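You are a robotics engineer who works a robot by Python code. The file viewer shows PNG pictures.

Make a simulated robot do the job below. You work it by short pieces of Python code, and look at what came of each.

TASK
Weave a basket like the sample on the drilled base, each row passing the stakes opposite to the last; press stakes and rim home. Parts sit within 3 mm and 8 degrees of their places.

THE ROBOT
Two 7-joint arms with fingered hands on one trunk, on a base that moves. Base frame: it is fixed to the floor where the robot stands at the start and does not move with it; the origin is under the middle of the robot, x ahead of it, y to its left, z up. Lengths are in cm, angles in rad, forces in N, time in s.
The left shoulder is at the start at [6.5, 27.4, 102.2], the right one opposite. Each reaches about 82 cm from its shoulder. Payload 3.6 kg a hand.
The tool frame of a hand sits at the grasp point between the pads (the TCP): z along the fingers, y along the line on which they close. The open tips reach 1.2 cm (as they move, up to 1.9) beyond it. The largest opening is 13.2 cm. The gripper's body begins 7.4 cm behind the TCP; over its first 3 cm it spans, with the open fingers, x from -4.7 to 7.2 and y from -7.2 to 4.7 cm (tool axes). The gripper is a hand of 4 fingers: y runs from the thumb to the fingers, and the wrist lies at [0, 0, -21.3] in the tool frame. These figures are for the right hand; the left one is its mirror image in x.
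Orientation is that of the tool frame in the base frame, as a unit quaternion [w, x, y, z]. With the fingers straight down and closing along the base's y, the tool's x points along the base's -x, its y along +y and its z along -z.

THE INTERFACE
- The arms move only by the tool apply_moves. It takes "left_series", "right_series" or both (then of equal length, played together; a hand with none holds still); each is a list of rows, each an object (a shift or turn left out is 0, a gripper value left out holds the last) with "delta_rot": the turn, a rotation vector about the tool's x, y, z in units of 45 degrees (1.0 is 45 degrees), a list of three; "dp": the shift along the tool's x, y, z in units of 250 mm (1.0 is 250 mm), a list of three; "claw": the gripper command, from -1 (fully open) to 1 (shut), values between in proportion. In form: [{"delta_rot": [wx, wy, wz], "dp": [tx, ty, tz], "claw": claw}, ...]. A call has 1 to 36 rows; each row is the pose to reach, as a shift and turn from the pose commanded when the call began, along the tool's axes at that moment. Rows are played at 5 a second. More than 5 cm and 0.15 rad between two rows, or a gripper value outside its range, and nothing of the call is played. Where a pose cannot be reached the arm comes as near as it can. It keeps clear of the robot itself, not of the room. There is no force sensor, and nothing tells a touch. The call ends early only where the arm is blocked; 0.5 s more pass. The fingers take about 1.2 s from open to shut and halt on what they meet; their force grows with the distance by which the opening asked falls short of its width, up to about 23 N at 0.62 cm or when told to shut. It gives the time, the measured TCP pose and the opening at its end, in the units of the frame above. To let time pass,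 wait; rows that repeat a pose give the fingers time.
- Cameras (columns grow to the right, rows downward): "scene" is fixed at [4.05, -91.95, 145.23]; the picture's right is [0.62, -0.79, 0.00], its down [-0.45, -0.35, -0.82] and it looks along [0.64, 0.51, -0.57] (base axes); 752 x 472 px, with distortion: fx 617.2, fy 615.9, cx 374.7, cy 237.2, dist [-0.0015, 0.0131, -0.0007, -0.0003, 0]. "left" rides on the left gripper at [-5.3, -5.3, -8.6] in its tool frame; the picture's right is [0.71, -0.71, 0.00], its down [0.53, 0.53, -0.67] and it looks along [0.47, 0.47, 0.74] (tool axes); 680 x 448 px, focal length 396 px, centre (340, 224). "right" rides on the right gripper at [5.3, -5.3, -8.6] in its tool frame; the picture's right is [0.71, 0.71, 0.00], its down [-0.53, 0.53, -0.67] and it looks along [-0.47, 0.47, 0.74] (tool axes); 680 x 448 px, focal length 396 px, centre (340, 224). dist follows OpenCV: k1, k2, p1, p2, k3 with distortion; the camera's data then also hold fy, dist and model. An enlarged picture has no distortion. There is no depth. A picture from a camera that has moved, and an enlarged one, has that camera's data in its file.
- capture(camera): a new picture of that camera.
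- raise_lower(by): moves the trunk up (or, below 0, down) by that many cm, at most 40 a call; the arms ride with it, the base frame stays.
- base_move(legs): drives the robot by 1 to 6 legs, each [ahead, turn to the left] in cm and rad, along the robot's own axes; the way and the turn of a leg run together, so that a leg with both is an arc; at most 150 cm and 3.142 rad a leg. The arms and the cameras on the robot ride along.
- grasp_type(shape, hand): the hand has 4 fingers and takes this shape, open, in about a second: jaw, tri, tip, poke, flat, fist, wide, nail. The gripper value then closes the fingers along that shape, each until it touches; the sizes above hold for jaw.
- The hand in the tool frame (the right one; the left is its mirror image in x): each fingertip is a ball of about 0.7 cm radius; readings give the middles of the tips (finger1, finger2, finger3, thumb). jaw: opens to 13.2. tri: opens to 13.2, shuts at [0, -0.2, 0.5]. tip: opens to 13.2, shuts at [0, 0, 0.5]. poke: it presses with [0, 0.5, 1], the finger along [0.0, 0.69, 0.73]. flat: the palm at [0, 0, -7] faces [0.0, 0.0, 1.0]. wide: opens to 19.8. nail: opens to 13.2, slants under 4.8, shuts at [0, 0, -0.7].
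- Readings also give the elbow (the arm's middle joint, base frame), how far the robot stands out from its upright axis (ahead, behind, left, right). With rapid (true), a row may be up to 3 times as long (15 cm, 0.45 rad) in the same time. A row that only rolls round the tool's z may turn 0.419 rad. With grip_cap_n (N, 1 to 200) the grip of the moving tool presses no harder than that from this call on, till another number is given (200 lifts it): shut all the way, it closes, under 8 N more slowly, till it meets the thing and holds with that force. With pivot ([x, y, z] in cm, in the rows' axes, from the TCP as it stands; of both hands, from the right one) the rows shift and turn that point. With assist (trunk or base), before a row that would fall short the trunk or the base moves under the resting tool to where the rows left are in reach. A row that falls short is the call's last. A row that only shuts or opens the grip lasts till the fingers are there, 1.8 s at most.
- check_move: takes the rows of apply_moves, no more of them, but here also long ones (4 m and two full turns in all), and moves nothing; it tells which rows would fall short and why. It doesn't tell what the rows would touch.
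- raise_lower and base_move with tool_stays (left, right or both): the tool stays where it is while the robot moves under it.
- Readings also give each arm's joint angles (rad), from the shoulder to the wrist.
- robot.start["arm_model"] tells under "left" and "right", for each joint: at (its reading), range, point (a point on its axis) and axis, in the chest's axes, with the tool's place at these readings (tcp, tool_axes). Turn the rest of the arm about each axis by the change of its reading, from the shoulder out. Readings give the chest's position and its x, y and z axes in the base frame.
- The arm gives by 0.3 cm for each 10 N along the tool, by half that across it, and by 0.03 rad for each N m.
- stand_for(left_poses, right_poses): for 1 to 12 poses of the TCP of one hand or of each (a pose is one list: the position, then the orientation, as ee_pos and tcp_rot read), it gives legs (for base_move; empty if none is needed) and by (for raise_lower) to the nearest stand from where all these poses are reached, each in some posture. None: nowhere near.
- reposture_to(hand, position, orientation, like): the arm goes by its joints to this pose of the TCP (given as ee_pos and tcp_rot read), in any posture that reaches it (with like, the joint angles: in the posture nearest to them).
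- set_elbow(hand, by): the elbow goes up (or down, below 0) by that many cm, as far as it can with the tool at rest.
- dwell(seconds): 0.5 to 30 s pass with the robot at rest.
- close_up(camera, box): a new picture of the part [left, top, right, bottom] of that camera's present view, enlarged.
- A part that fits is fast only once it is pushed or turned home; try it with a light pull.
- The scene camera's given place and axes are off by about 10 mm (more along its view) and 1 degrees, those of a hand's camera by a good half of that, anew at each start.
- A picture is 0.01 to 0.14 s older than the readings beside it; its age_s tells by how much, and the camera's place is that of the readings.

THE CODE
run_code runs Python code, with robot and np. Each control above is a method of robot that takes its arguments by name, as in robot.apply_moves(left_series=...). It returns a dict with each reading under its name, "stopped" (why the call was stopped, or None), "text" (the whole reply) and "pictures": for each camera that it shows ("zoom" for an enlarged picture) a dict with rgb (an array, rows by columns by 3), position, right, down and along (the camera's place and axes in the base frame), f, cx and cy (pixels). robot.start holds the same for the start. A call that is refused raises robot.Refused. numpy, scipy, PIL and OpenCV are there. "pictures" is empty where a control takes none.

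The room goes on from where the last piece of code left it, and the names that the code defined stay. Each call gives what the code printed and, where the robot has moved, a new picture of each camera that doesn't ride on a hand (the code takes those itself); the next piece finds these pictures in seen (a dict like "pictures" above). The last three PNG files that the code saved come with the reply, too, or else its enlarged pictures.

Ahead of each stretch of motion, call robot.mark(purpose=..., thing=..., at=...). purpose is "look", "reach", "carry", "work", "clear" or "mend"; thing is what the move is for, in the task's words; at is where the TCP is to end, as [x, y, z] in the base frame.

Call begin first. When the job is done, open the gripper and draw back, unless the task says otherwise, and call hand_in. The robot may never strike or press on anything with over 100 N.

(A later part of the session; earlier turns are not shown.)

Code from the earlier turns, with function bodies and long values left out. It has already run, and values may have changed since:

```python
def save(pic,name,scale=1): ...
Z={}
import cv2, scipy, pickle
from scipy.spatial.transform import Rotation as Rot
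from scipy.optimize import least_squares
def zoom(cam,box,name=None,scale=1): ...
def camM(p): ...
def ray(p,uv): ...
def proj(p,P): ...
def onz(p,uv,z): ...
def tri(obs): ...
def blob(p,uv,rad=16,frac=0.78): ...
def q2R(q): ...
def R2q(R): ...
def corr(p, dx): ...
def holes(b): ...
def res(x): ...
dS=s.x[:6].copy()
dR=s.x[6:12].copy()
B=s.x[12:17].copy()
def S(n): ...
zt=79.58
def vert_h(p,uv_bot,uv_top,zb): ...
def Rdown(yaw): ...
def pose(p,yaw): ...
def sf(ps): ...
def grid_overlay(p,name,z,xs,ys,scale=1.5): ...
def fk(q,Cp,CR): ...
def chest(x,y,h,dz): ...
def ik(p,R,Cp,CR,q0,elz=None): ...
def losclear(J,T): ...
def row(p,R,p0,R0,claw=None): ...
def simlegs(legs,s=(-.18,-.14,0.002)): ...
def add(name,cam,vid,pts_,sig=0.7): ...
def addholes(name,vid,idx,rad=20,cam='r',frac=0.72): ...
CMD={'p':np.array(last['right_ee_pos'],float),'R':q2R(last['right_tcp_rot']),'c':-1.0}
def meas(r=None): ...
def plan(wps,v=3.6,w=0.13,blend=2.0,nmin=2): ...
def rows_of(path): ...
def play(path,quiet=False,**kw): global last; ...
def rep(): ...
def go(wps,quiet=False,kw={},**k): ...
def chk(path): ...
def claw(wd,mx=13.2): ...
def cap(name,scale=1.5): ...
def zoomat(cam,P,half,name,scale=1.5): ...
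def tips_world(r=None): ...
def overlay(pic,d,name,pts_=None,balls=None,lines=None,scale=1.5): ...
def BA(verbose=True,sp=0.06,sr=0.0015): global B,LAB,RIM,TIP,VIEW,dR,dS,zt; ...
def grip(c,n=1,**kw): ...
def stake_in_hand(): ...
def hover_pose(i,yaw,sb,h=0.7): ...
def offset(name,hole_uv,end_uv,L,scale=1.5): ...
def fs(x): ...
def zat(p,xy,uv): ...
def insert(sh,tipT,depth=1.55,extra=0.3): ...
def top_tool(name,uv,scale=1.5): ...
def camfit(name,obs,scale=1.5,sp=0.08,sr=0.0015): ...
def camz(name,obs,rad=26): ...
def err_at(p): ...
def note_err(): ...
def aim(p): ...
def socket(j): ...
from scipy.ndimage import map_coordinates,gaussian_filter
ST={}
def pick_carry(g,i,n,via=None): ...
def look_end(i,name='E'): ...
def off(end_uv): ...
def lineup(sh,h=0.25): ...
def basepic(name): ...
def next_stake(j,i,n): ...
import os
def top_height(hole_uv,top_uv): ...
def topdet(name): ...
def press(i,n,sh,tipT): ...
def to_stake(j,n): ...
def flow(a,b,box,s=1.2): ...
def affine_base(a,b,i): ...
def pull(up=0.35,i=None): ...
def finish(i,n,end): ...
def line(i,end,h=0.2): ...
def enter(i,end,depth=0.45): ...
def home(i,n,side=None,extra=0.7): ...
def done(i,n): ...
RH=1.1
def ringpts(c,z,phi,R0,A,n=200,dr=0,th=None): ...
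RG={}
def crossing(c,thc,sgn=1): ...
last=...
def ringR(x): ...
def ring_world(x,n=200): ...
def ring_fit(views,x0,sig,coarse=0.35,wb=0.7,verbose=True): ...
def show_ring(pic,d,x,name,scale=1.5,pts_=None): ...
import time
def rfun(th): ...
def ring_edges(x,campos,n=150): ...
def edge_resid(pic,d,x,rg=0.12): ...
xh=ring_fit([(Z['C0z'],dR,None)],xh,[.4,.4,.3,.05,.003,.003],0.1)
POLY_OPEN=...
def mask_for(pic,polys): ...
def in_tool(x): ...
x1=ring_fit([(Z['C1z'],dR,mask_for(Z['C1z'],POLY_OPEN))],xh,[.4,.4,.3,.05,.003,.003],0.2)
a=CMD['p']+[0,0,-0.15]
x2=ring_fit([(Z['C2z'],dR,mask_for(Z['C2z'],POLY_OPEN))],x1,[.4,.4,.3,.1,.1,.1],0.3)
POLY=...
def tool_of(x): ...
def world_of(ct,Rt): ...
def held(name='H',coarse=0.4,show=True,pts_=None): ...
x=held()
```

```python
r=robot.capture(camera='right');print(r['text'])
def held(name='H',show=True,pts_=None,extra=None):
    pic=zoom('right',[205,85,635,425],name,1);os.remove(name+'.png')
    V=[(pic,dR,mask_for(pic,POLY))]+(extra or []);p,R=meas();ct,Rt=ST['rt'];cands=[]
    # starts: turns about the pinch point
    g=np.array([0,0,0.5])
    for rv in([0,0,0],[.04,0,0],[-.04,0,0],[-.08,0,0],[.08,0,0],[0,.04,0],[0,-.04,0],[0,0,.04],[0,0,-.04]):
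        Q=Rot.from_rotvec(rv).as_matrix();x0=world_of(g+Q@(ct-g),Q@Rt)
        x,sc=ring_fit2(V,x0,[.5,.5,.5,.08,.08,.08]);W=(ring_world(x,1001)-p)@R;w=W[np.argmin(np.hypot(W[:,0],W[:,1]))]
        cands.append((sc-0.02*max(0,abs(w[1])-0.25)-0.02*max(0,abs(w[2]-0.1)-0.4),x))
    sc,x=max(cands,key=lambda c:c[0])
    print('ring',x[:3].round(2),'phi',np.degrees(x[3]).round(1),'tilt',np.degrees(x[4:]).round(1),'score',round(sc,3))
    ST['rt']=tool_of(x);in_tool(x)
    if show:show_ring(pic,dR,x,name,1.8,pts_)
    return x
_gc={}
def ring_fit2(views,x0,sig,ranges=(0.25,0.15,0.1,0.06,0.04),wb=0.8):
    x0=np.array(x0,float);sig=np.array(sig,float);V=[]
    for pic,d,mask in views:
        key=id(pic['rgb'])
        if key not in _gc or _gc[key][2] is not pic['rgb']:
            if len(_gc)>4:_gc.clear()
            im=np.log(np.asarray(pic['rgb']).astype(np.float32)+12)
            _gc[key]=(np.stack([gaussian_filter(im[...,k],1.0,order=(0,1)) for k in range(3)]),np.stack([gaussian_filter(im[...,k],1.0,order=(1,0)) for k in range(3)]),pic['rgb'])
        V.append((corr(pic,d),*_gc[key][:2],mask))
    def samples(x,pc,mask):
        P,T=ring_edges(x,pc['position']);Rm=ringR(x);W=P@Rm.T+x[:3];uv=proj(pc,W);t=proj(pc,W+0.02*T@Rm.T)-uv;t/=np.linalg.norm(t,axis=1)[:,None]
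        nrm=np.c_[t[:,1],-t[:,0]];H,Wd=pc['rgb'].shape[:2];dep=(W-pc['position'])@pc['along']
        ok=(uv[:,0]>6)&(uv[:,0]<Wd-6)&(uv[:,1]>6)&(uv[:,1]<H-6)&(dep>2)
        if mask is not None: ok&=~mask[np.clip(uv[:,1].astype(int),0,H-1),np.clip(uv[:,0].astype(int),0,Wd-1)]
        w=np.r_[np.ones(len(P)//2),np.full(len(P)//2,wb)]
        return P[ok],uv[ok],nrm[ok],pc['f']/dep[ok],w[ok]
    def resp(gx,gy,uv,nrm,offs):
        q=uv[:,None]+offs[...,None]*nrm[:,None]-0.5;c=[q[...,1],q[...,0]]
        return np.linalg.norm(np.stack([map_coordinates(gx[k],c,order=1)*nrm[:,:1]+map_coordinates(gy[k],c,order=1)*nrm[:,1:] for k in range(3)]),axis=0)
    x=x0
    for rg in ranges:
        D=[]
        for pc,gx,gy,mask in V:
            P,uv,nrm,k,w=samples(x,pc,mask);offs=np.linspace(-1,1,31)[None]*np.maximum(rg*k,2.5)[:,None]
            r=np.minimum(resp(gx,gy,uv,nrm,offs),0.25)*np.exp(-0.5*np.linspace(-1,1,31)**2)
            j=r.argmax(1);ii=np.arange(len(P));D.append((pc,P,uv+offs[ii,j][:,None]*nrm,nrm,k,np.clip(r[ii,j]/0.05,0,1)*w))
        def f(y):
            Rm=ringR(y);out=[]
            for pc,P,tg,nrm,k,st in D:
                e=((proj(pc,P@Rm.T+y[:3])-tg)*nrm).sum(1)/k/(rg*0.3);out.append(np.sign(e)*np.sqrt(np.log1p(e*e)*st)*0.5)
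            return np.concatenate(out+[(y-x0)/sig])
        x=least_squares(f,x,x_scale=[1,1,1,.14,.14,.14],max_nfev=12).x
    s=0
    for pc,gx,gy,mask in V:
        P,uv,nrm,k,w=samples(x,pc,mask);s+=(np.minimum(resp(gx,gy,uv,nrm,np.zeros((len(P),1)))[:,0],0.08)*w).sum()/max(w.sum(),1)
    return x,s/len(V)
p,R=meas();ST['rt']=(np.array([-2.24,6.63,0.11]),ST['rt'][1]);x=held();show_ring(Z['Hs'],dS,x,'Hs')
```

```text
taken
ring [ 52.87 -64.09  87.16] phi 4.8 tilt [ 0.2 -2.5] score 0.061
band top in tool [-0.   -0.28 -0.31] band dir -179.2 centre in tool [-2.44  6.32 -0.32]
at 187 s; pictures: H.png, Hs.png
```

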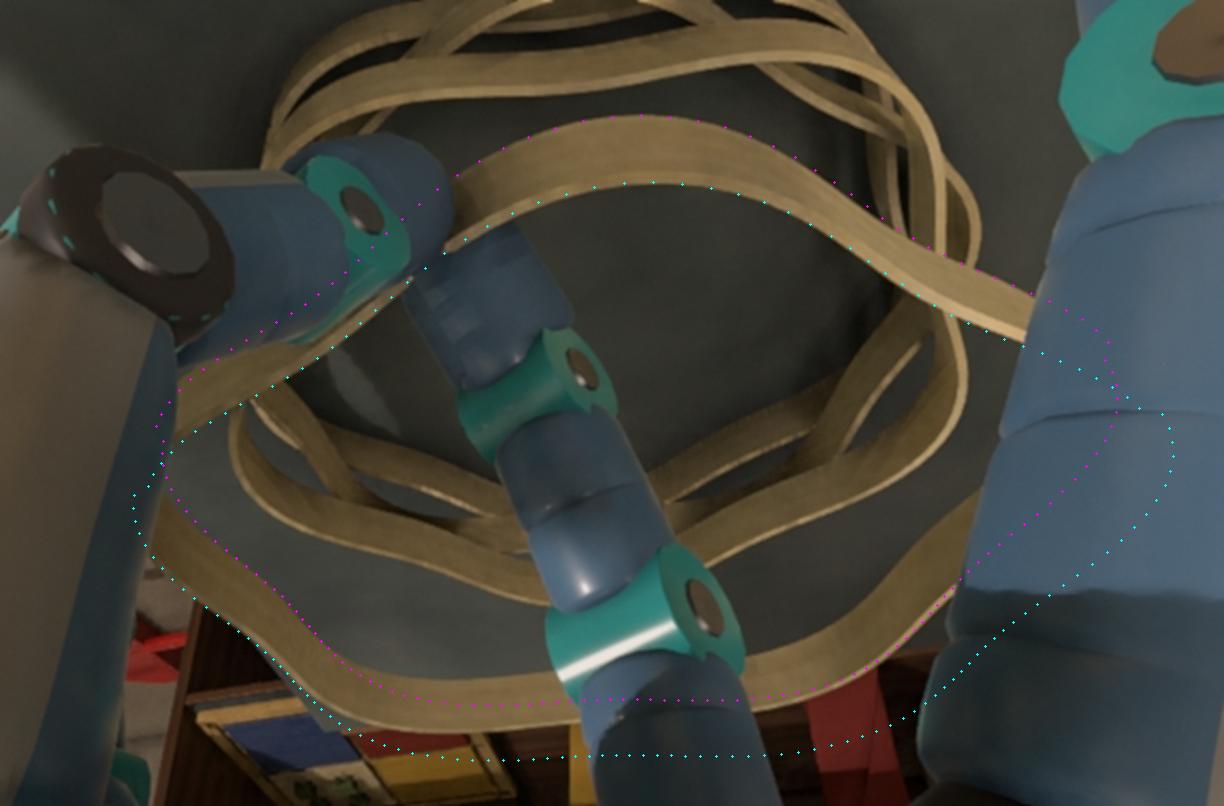

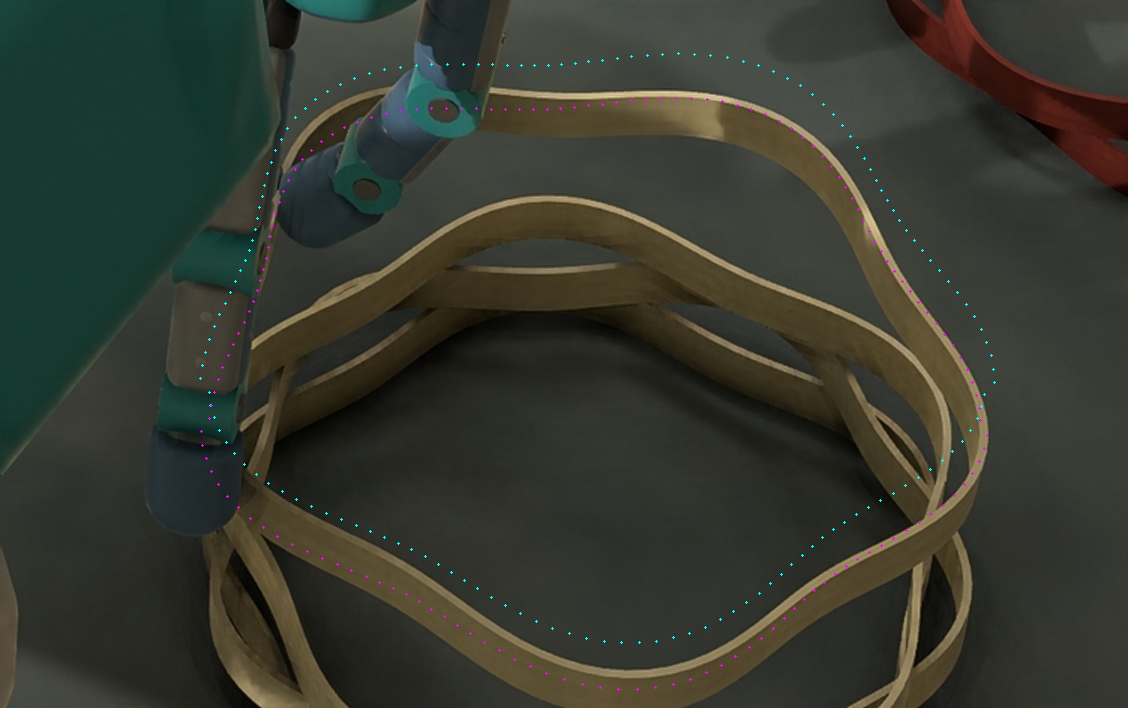

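```python
from scipy.ndimage import maximum_filter
NOM=(np.array([-2.3,6.6,0.1]),tool_of(x2)[1])
def held(name='H',show=True,pts_=None,extra=None,nom=None,pic=None):
    if pic is None: pic=zoom('right',[205,85,635,425],name,1);os.remove(name+'.png')
    mask=mask_for(pic,POLY);V=[(pic,dR,mask)]+(extra or []);p,R=meas();ct,Rt=nom or NOM;pc=corr(pic,dR)
    im=np.log(np.asarray(pic['rgb']).astype(np.float32)+12)
    G=np.sqrt(sum(gaussian_filter(im[...,k],1.0,order=o)**2 for k in range(3) for o in((0,1),(1,0))));G=gaussian_filter(maximum_filter(np.minimum(G,0.1),5),1.5)
    g=np.array([0,0,0.5]);x0=world_of(ct,Rt);P,_=ring_edges(x0,pc['position'],100);Pt=P@Rt.T+ct-g;C=[]
    for a in np.arange(-0.24,0.08,0.015):
        for b in np.arange(-0.16,0.161,0.02):
            for c in np.arange(-0.08,0.081,0.02):
                Q=Rot.from_rotvec([a,b,c]).as_matrix()
                for dz in(-.15,0,.15):
                    uv=proj(pc,(Pt@Q.T+g+[0,0,dz])@R.T+p).astype(int);u=np.clip(uv[:,0],0,679);v=np.clip(uv[:,1],0,447);ok=~mask[v,u]
                    C.append((G[v,u][ok].mean(),a,b,c,dz))
    C.sort(reverse=True);cands=[];seen_=[]
    for s_,a,b,c,dz in C[:200]:
        if any(np.abs(np.array([a,b,c])-q).max()<0.025 for q in seen_):continue
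        seen_.append(np.array([a,b,c]));Q=Rot.from_rotvec([a,b,c]).as_matrix()
        x,sc=ring_fit2(V,world_of(g+[0,0,dz]+Q@(ct-g),Q@Rt),[.4,.4,.4,.06,.06,.06],ranges=(0.2,0.12,0.08,0.05,0.04));cands.append((sc,x))
        if len(cands)>=7:break
    sc,x=max(cands,key=lambda c:c[0])
    print('ring',x[:3].round(2),'phi',np.degrees(x[3]).round(1),'tilt',np.degrees(x[4:]).round(1),'score',round(sc,3))
    ST['rt']=tool_of(x);in_tool(x)
    if show:show_ring(pic,dR,x,name,1.8,pts_)
    return x
t=time.time();x=held(pic=Z['H']);print(time.time()-t);show_ring(Z['Hs'],dS,x,'Hs')
```

```text
ring [ 52.7  -64.22  86.61] phi 2.8 tilt [3.3 0.5] score 0.078
band top in tool [ 0.01 -0.14 -0.17] band dir -177.2 centre in tool [-2.65  6.36  0.22]
3.4485442638397217
at 187 s; pictures: H.png, Hs.png
```

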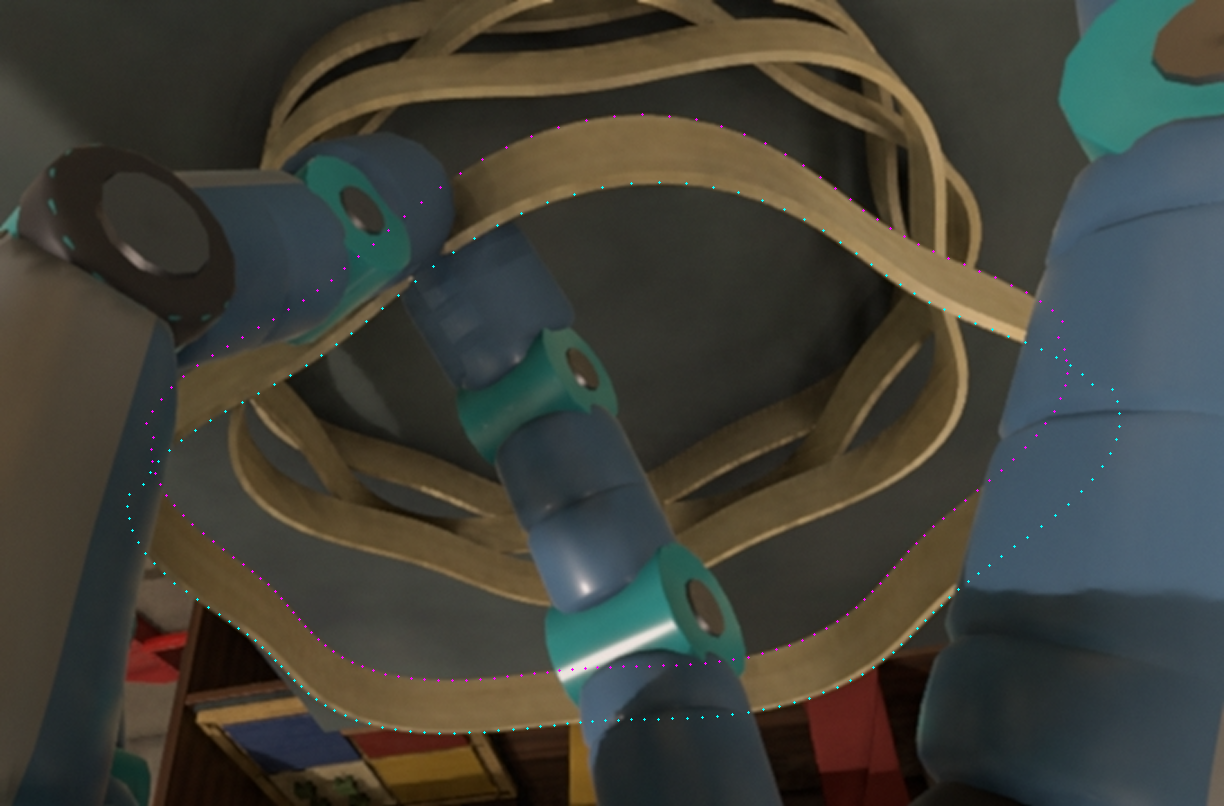

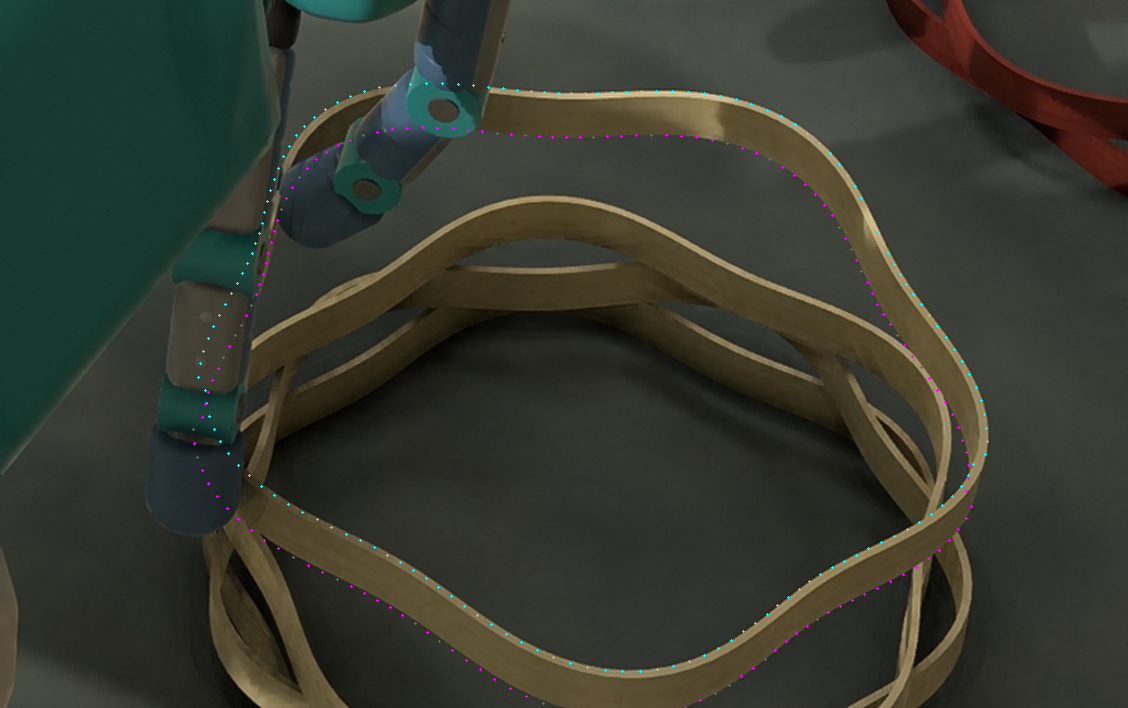

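```python
zoomat('scene',tips_world()[1:3],20,'Hs',1);overlay(Z['Hs'],dS,'Hs',balls=tips_world());cap('C3')
```

```text
at 187 s; pictures: Hs.png, C3.png
```

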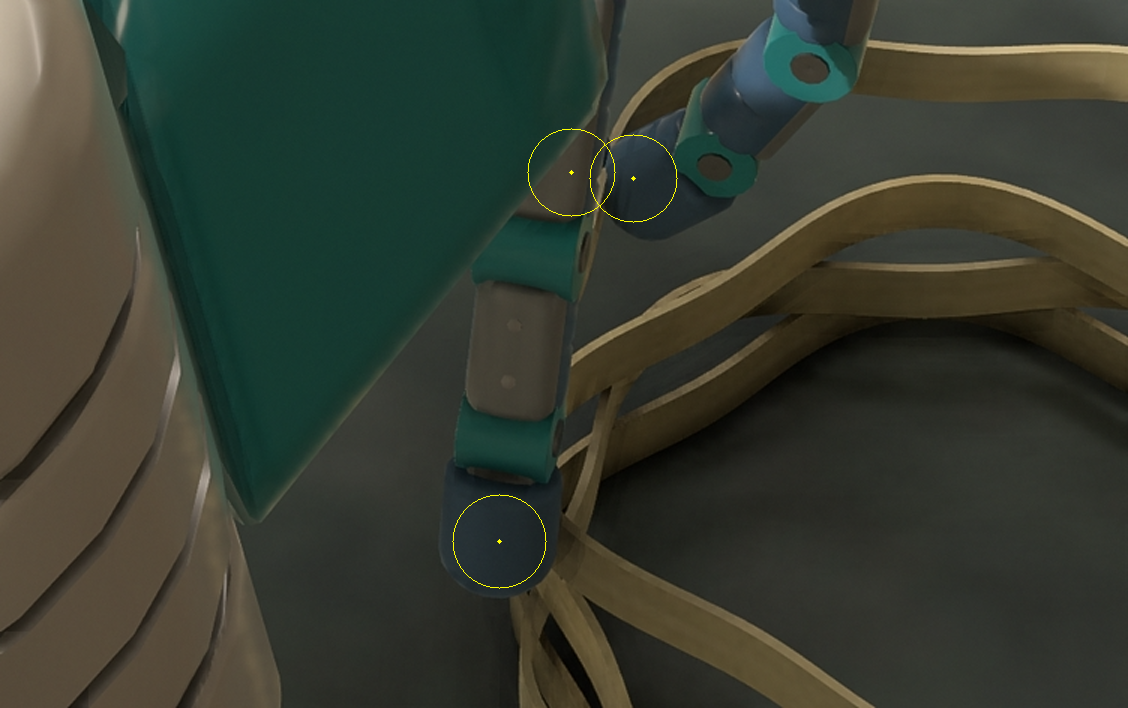

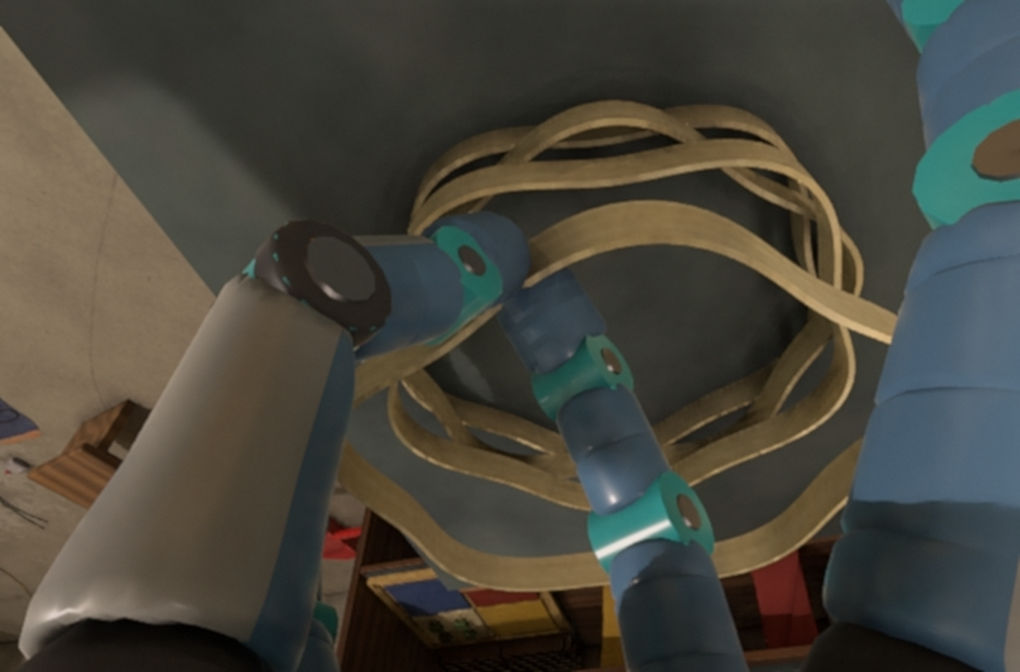

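```python
pS=corr(Z['Sx'],dS);obs=np.array([(231,296),(377,154),(624,81),(882,90),(1066,197),(248,460),(435,578),(724,596)])/1.5
pr_=proj(pS,holes(B)+[0,0,10.05]);idx=[np.linalg.norm(pr_-o,axis=1).argmin() for o in obs];print(idx)
def f(y):
    Hh=holes([y[0],y[1],B[2],7.0,y[2]])
    return np.r_[((proj(pS,(Hh+[0,0,y[3]])[idx])-obs)/1.5).ravel(),(proj(pS,Hh[0])[0]-np.array([670,561])/1.5)/1.0]
s=least_squares(f,[B[0],B[1],B[4],10.05]);print(s.x,np.degrees(s.x[2]),(s.fun*1.5).round(1))
BS=s.x.copy()   # stakes: centre, angle of stake 0, height
def tops(b=None):
    b=BS if b is None else b;return holes([b[0],b[1],B[2]+b[3],7.0,b[2]])
ZT=B[2]+BS[3]
def pose_for(ztop,phi,c=None,rt=None):
    ct,Rt=rt or ST['rt'];R=Rot.from_euler('z',phi).as_matrix()@Rt.T;c=BS[:2] if c is None else c
    return np.r_[c,ztop]-R@ct,R
PHI=BS[2]
hp,hR=pose_for(ZT+RH+1.0,PHI);print(hp,Rot.from_matrix(hR@Rdown(0).T).as_euler('zyx',degrees=True))
a=CMD['p'];path=plan([(np.r_[a[:2]+[0,0.5],hp[2]+0.3],None,None,2.6),(aim(hp)+[0,0,0.6],hR,None,3.0),(aim(hp),None,None,0.8)],blend=2.0);chk(path)
for p_,R_,c_ in path: print(p_.round(1),end=' ')
```

```text
[np.int64(8), np.int64(9), np.int64(0), np.int64(1), np.int64(2), np.int64(7), np.int64(6), np.int64(5)]
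[ 55.39868256 -36.31533784   0.88702497  10.17688645] 50.8227871477332 [-0.2 -0.5  0.8 -1.3 -0.1 -2.1  0.6  2.3  3.  -1.7 -1.2 -0.1 -0.2  1.2  0.6  2.  -2.4 -0.6]
[ 50.14050849 -31.85937477  93.35063478] [-107.66547626   -2.69125452   -1.67273342]
every row is in reach
right fingertips at the last pose, as now bent (base frame): [[52.3, -24.6, 92.8], [50.4, -31.9, 92.8], [47.7, -39.3, 93.1], [49.4, -31.6, 92.8]]
[ 52.5 -57.2  87.6] [ 52.5 -57.1  89.4] [ 52.5 -56.8  91.9] [ 52.3 -55.4  93.4] [ 52.1 -52.8  93.7] [ 51.9 -49.9  93.8] [ 51.6 -47.   93.8] [ 51.3 -44.   93.9] [ 51.1 -41.1  93.9] [ 50.8 -38.2  94. ] [ 50.5 -35.2  94. ] [ 50.3 -32.8  93.9] [ 50.2 -31.7  93.6] [ 50.2 -31.6  93.5]
at 187 s; pictures: scene
```

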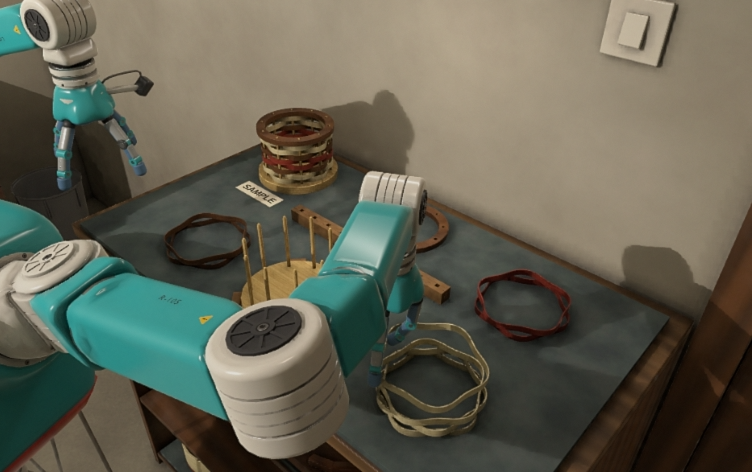

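```python
PHI=BS[2]-np.radians(72)
hp,hR=pose_for(ZT+RH+0.9,PHI);print(hp,Rot.from_matrix(hR@Rdown(0).T).as_euler('zyx',degrees=True))
a=CMD['p'];path=plan([(np.r_[a[:2]+[0,0.5],94.3],None,None,2.6),(np.r_[aim(hp)[:2],94.4],hR,None,2.8),(aim(hp),None,None,0.8)],blend=2.0)
robot.mark(purpose='carry',thing='cream row 1',at=list(hp-[0,0,3.3]))
if chk(path):
    play(path);note_err();print(last['right_fingertips']);x=held(pts_=tops())
    zoomat('scene',tops(),15,'Hs',1);show_ring(Z['Hs'],dS,x,'Hs',pts_=tops())
```

```text
[ 58.01169012 -29.93754882  93.25063478] [-179.60583637    0.75756811   -3.07660073]
every row is in reach
right fingertips at the last pose, as now bent (base frame): [[65.6, -29.9, 92.7], [58.0, -30.2, 92.7], [50.2, -30.0, 92.9], [58.0, -29.3, 92.6]]
t 190.7 tcp [ 57.97 -29.85  93.03] err [-0.19 -0.06 -0.26] rot err [-0.0002 -0.0071  0.0117] w 0.01 elb [46.13, -55.23, 113.48] q [ 1.9   1.46 -1.48  2.01 -1.19  1.62 -0.34]
[[7.47, 0.0, 0.37], [-0.03, 0.3, 0.45], [-7.64, -0.06, 0.44], [-0.07, -0.7, 0.52]]
ring [ 55.47 -36.32  93.26] phi -20.8 tilt [ 0.3 -0.3] score 0.078
band top in tool [-0.02 -0.06 -0.28] band dir -177.8 centre in tool [-2.62  6.43  0.13]
at 191 s; pictures: scene, H.png, Hs.png
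```

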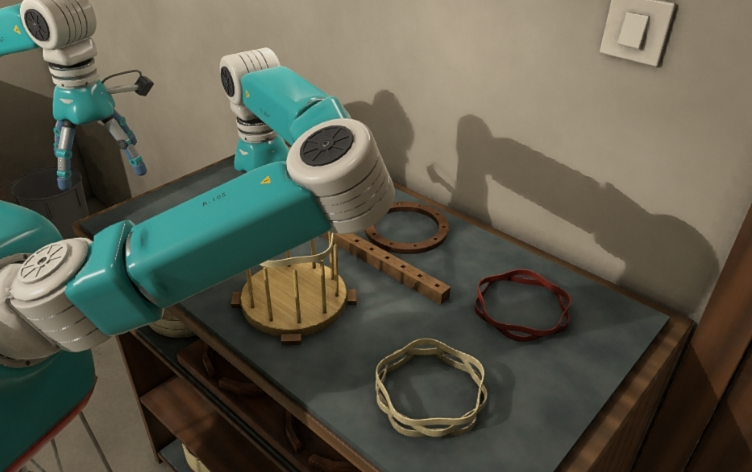

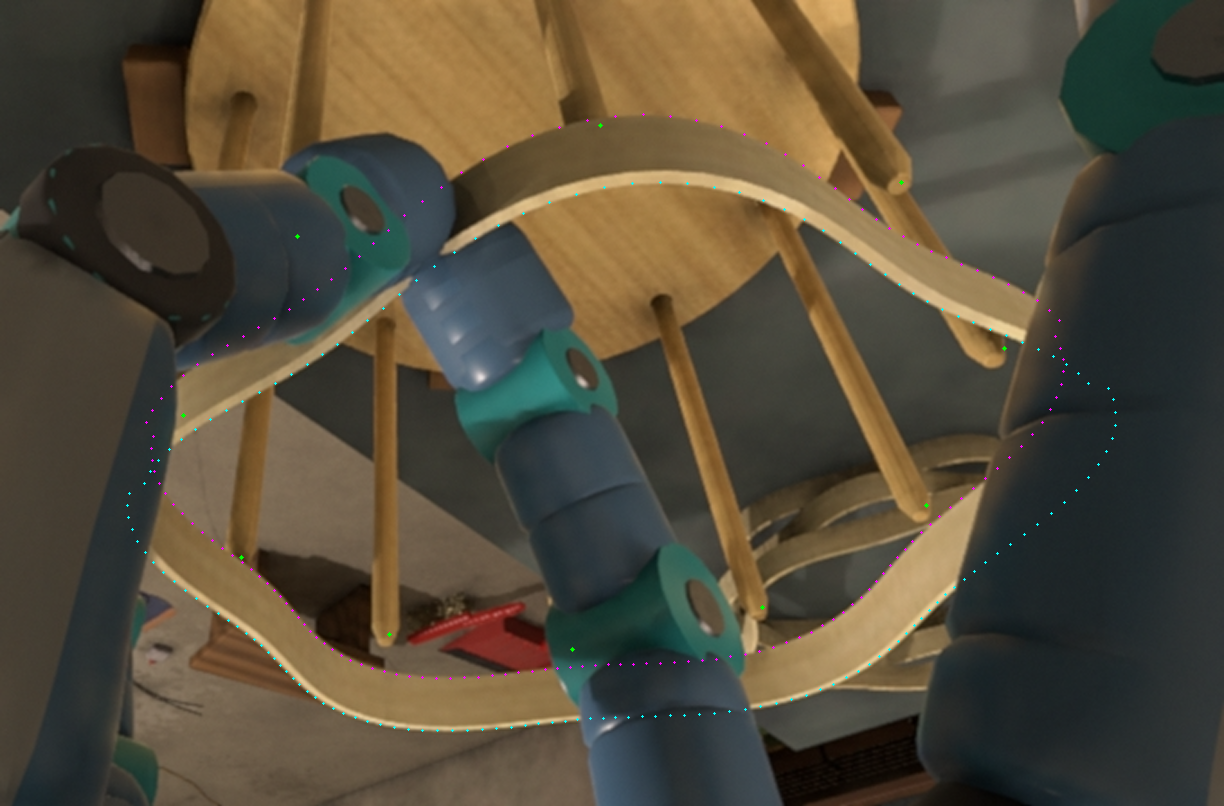

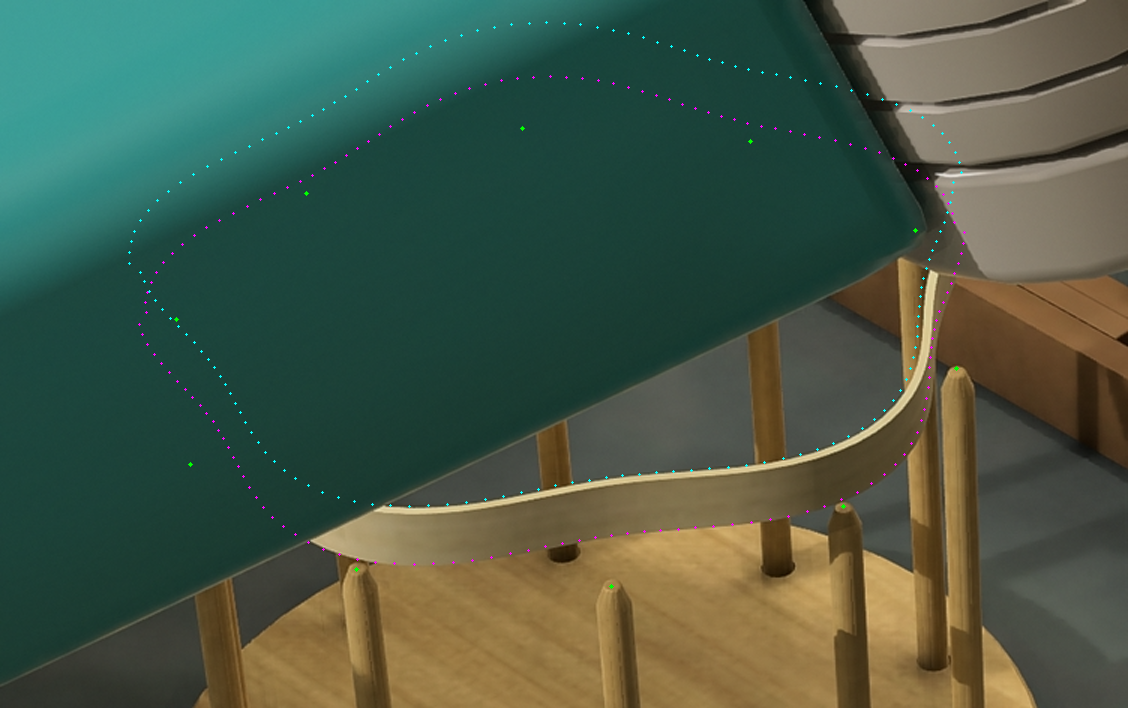

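```python
def rel(x,clicks,name='H',scale=1.8):
    pic=Z[name];obs=np.array(clicks)/scale;T=tops();pc=corr(pic,dR);pr_=proj(pc,T);idx=[np.linalg.norm(pr_-o,axis=1).argmin() for o in obs]
    dep=(T[idx]-pc['position'])@pc['along']
    def f(d):
        return np.r_[((proj(corr(pic,dR+d),T[idx])-obs)*dep[:,None]/pc['f']/0.05).ravel(),d[:3]/0.15,d[3:]/0.004]
    s=least_squares(f,np.zeros(6));p2=corr(pic,dR+s.x)
    Q=camM(p2).T@camM(pc);c=p2['position']+Q@(x[:3]-pc['position']);Rm=Q@ringR(x)
    phi=np.arctan2(Rm[1,0],Rm[0,0]);dphi=(phi-PHI+np.pi/5)%(2*np.pi/5)-np.pi/5;tilt=np.cross([0,0,1],Rm[:,2])
    print(idx,'resid',np.abs(s.fun[:-6]*0.05).max().round(2),'off',(c[:2]-BS[:2]).round(2),'bottom over tops',round(c[2]-RH-ZT,2),'dphi',np.degrees(dphi).round(1),'tilt',np.degrees(tilt[:2]).round(1))
    return c,dphi,tilt
c,dphi,tilt=rel(x,[(899,185),(994,358),(921,512),(758,613),(386,638)])
```

```text
[np.int64(1), np.int64(2), np.int64(3), np.int64(4), np.int64(6)] resid 0.07 off [0.19 0.01] bottom over tops 0.72 dphi 0.5 tilt [ 0.4 -0.3]
at 191 s; pictures: none, as the robot has not moved
```

```python
def adjust(c,dphi,tilt,depth,gain=1.0):
    """waypoints: centre and level the ring, then sink its lower edge to depth under the tops"""
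    Q=Rot.from_rotvec([-tilt[0],-tilt[1],-dphi]).as_matrix();p,R=meas()
    pn=np.r_[BS[:2],c[2]]+Q@(p-c);d=(pn-p)*gain;h=c[2]-RH-ZT
    a=CMD['p']+d;Rn=Q@CMD['R']
    return [(a-[0,0,max(0,h-0.3)],Rn,None,0.3),(a-[0,0,h+depth],None,None,0.35)]
robot.mark(purpose='carry',thing='cream row 1',at=list(meas()[0]-[0,0,3.0]))
go(adjust(c,dphi,tilt,0.8),blend=0.8);x=held(pts_=tops());zoomat('scene',tops(),15,'Hs',1.5)
```

```text
t 192.1 tcp [ 58.05 -29.94  91.59] err [ 0.02 -0.12 -0.12] rot err [ 0.0027 -0.0053  0.0105] w 0.01 elb [45.92, -55.4, 113.12] q [ 1.87  1.46 -1.49  2.02 -1.21  1.59 -0.33]
ring [ 55.61 -36.32  91.47] phi -21.7 tilt [0.1 0.2] score 0.076
band top in tool [ 0.01 -0.13  0.11] band dir -178.6 centre in tool [-2.48  6.34  0.52]
at 192 s; pictures: scene, H.png, Hs.png
```

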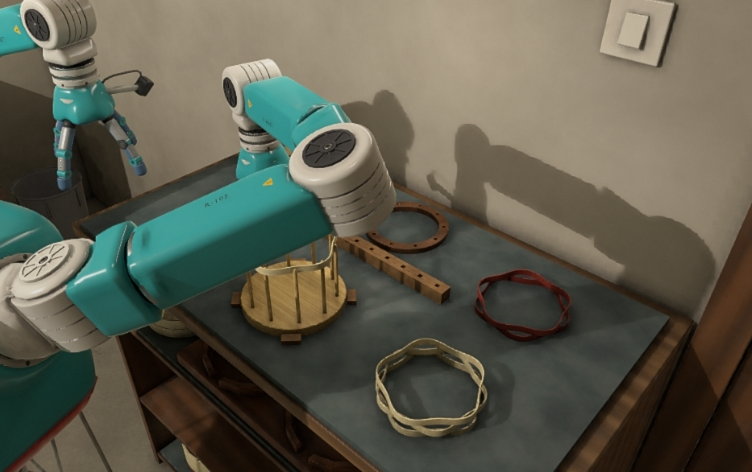

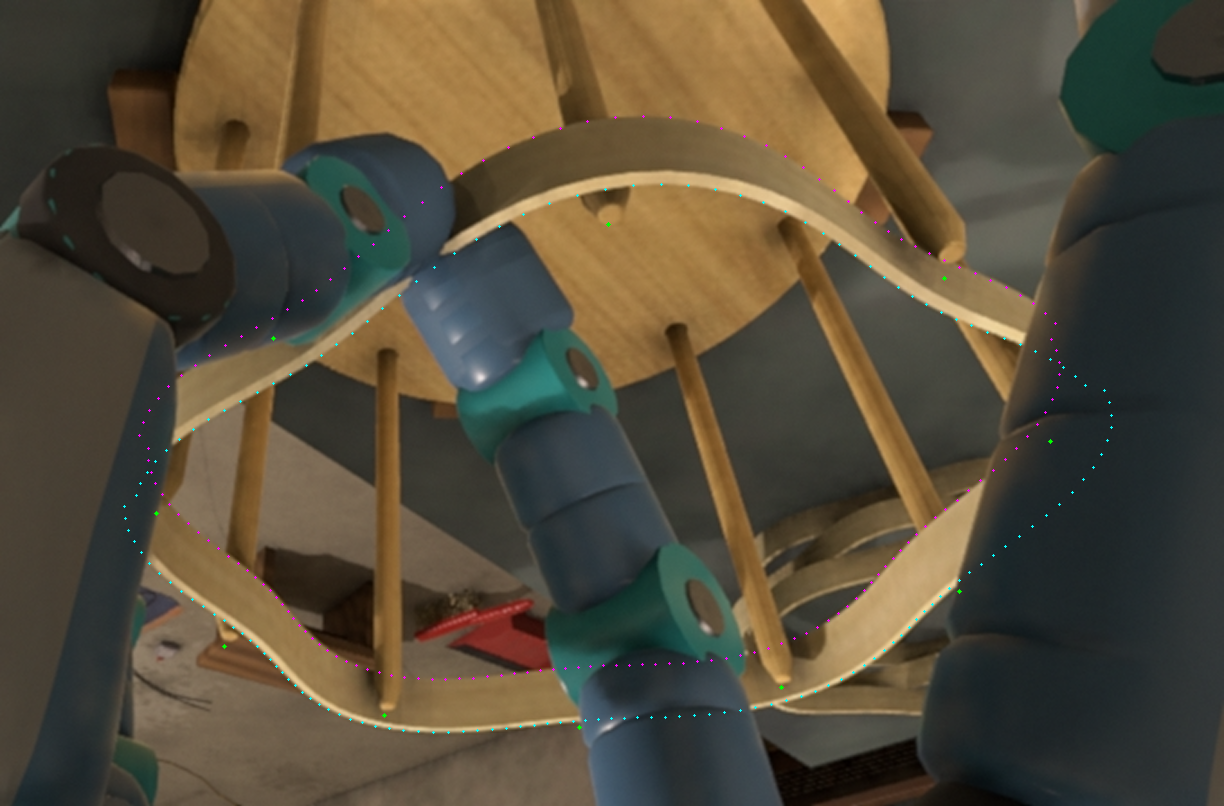

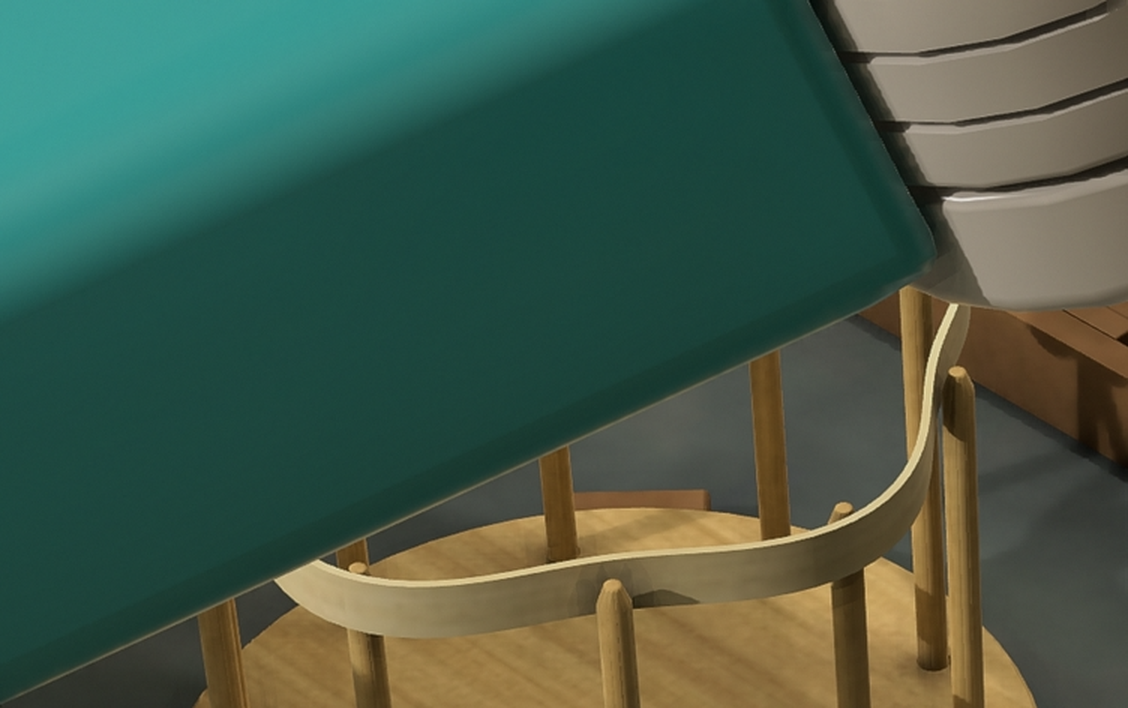

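```python
robot.mark(purpose='clear',thing='cream row 1',at=list(meas()[0]-[0,0,0.3]))
a=CMD['p']-[0,0,0.3]
play([(a,CMD['R'],1.0),(a,CMD['R'],claw(2.4))]);print(last['right_fingertips'])
cap('C4');zoomat('scene',np.r_[tops(),holes(B)],15,'Hs',1.5)
```

```text
t 194.0 tcp [ 58.03 -29.92  91.39] err [ 0.   -0.1  -0.02] rot err [ 0.0047 -0.0073  0.0105] w 2.32 elb [46.22, -55.23, 113.1] q [ 1.87  1.46 -1.49  2.03 -1.22  1.58 -0.33]
[[9.42, 0.05, -0.71], [0.04, 1.76, 0.54], [-9.19, 0.01, -0.54], [0.01, -1.76, 0.5]]
at 194 s; pictures: scene, C4.png, Hs.png
```

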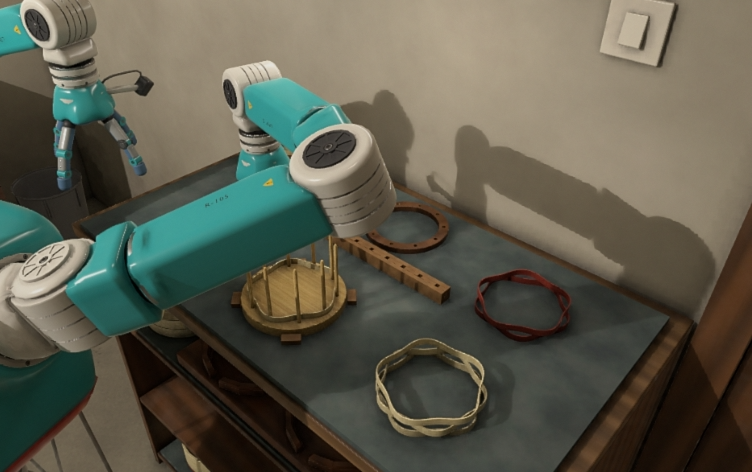

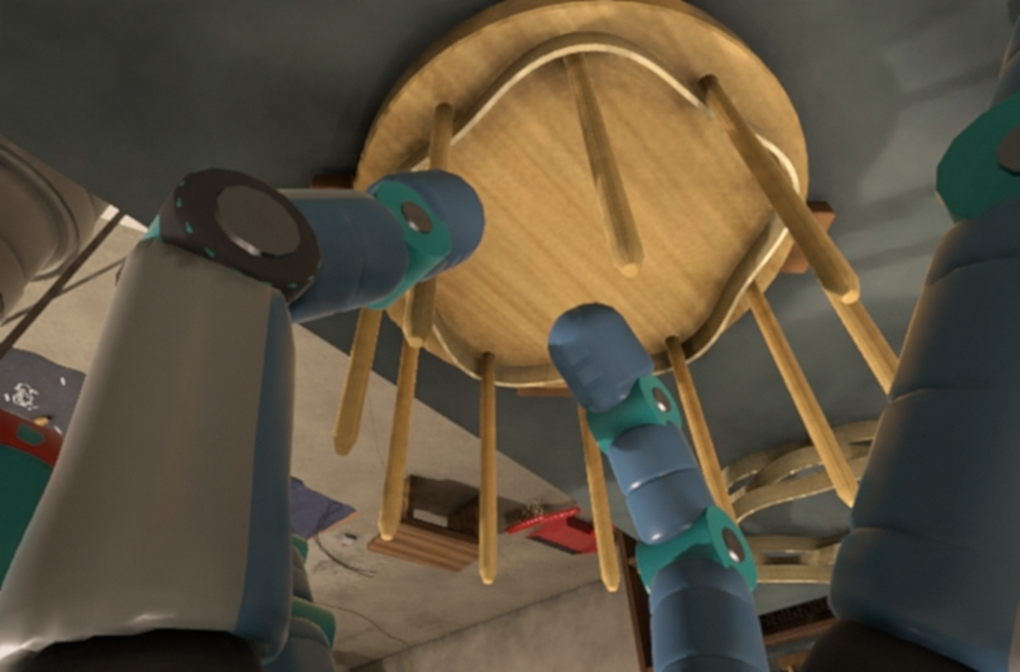

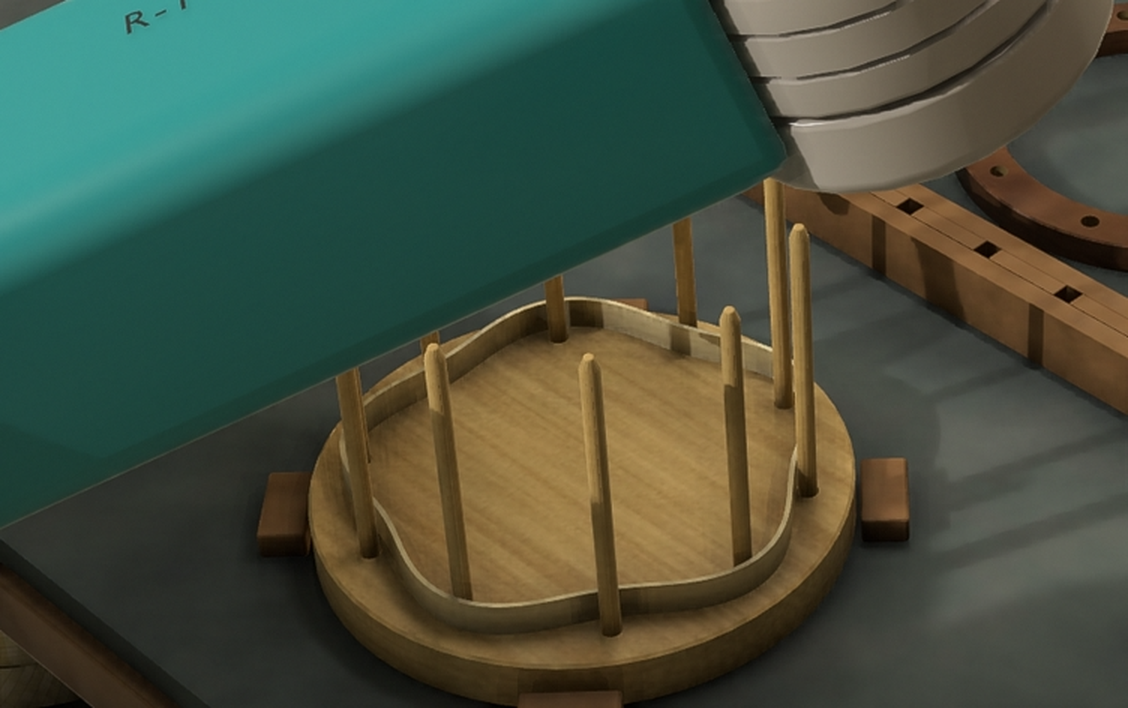

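```python
def scene_ring(c,ztop,phi,name='RS'):
    x0=[c[0],c[1],ztop,phi,0,0];zoomat('scene',ring_world(np.array(x0)),8,name,1)
    x=ring_fit([(Z[name],dS,None)],x0,[.3,.3,.01,.06,.001,.001],0.2);show_ring(Z[name],dS,x,name,1);return x
def to_ring(x,k,label,via=None,fix=np.zeros(2),prev=None):
    """go to the crossing 18+72k deg past the lobe of ring x"""
    xy,psi=crossing(x[:2]+fix,np.degrees(x[3])+18+72*k);g=np.r_[xy,x[2]+0.12];R=Rdown(psi);a=CMD['p']
    print('grasp',g.round(2),round(psi,1))
    robot.mark(purpose='reach',thing=label,at=list(g))
    w=[(np.r_[a[:2],94.0],None,None,1.8)]
    for v in via or []: w.append((np.array(v,float),None,None))
    w+=[(np.r_[aim(g)[:2],g[2]+4.5],R,claw(2.4)),(aim(g),None,None,1.2)]
    path=plan(w,blend=1.8);assert chk(path);play(path);note_err()
    pic=zoom('right',[215,85,645,420],'G',1)
    x1=ring_fit([(pic,dR,mask_for(pic,POLY_OPEN))],x,[.4,.4,.3,.05,.004,.004],0.3);w=in_tool(x1);show_ring(pic,dR,x1,'G',1.5)
    ST['x1']=x1;ST['w']=w;return x1
def yaw_now(): return np.degrees(np.arctan2(CMD['R'][1,1],CMD['R'][0,1]))-90
xc=scene_ring(RG['cream'],zt+3*RH,np.radians(40.6))
x1=to_ring(xc,0,'cream row 2',via=[(57,-49,94)],fix=np.array([-0.08,-0.1]))
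```

```text
ring [ 53.08 -64.26  82.67] phi 40.5 tilt [-0.  0.] score 0.078
grasp [ 56.66 -58.39  82.79] 168.1
every row is in reach
right fingertips at the last pose, as now bent (base frame): [[65.8, -60.3, 83.5], [56.3, -60.1, 82.3], [47.6, -56.5, 83.3], [57.0, -56.6, 82.3]]
t 197.6 tcp [ 56.66 -58.39  82.87] err [ 0.   -0.16 -0.04] rot err [-0.0022 -0.0018  0.0068] w 2.32 elb [29.06, -66.48, 110.56] q [ 1.66  2.12 -1.78  1.92 -1.34  1.32 -0.99]
ring [ 53.03 -64.33  82.69] phi 40.5 tilt [-0.3 -0.2] score 0.07
band top in tool [-0.02 -0.04  0.2 ] band dir -180.0 centre in tool [-2.38  6.54  0.19]
at 198 s; pictures: scene, RS.png, G.png
```

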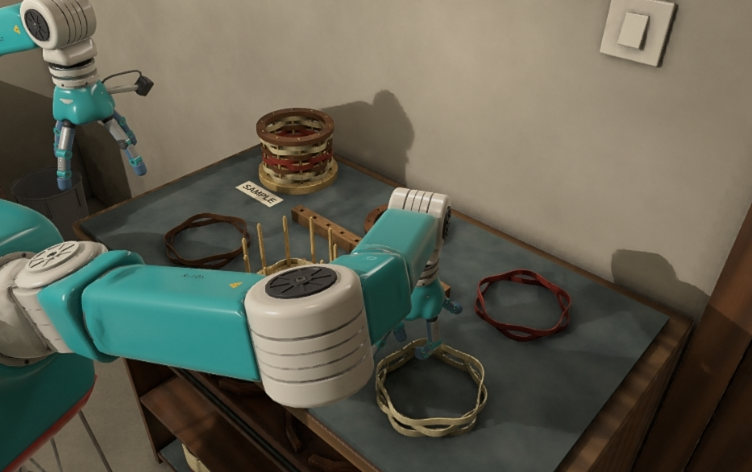

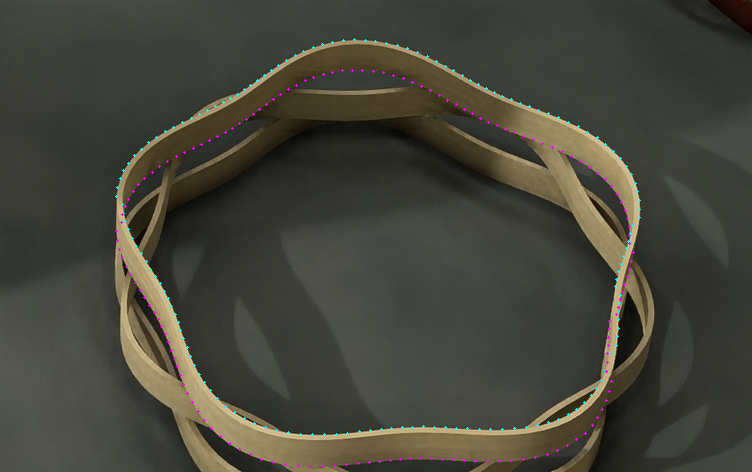

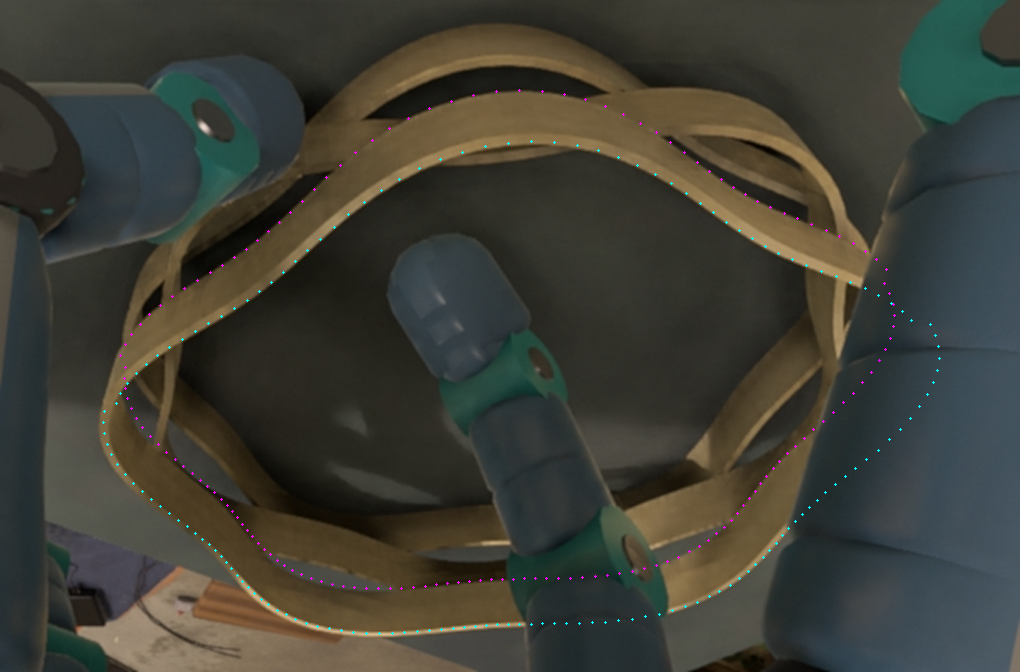

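```python
RT0=ST['rt']=(np.array([-2.6,6.38,0.3]),ST['rt'][1]);NOMH=RT0
def row_phi(rown,thc):
    """outer-lobe angle for this row such that the pinch lands near thc (deg)"""
    base=np.degrees(BS[2])+(0 if rown%2==1 else 36)+18
    k=np.round((thc-base)/72);return np.radians(base+72*k-18)
def pinch_carry(label,rown,thc,via=None,hover=1.2):
    global PHI
    x1=ST['x1'];w=ST['w'];p,R=meas()
    # name the ring's phase by the lobe just before the pinch
    a=CMD['p']+R@np.array([0,w[1] if abs(w[1])>0.2 else 0,w[2]-0.1 if abs(w[2]-0.1)>0.08 else 0])
    play([(a,CMD['R'],CMD['c']),(a,CMD['R'],1.0)],quiet=True,grip_cap_n=7)
    PHI=row_phi(rown,thc);hp,hR=pose_for(ZT+RH+hover,PHI,rt=RTP)
    robot.mark(purpose='carry',thing=label,at=list(hp-[0,0,hover+1.1]))
    wp=[(a+[0,0,1.5],None,None,1.0),(np.r_[a[:2],94.4],None,None,2.8)]
    for v in via or []: wp.append((np.array(v,float),None,None))
    wp+=[(np.r_[aim(hp)[:2],94.6],hR,None,2.8),(aim(hp),None,None,0.8)]
    path=plan(wp,blend=2.0);assert chk(path);play(path);note_err()
    ST['x']=held(pts_=tops(),nom=RTN);zoomat('scene',np.r_[tops(),holes(B)],15,'Hs',1)
# in-hand frames with the phase taken at the lobe 18 deg before the pinch
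Q72=Rot.from_euler('z',72,degrees=True).as_matrix()
RTP=(RT0[0],RT0[1]@Q72);RTN=(np.array([-2.45,6.5,0.1]),NOM[1]@Q72)
print(pose_for(93,row_phi(2,33),rt=RTP)[0],np.degrees(row_phi(2,33)),np.degrees(row_phi(1,68)))
pinch_carry('cream row 2',2,33)
```

```text
[ 61.1944422  -32.5801373   92.89115582] 14.822787147733209 50.82278714773321
every row is in reach
right fingertips at the last pose, as now bent (base frame): [[69.0, -38.0, 94.2], [60.9, -33.1, 93.1], [53.7, -27.4, 94.1], [61.5, -32.2, 93.0]]
t 203.1 tcp [ 61.31 -32.58  93.58] err [-0.08 -0.06 -0.09] rot err [ 0.0033 -0.0028  0.0079] w 0.02 elb [46.05, -55.87, 113.03] q [ 1.86  1.49 -1.47  1.86 -1.19  1.66  0.11]
ring [ 55.39 -36.44  93.83] phi 16.1 tilt [-2.5  0.2] score 0.071
band top in tool [-0.    0.02 -0.05] band dir -177.0 centre in tool [-2.68  6.54  0.14]
at 203 s; pictures: scene, H.png, Hs.png
```

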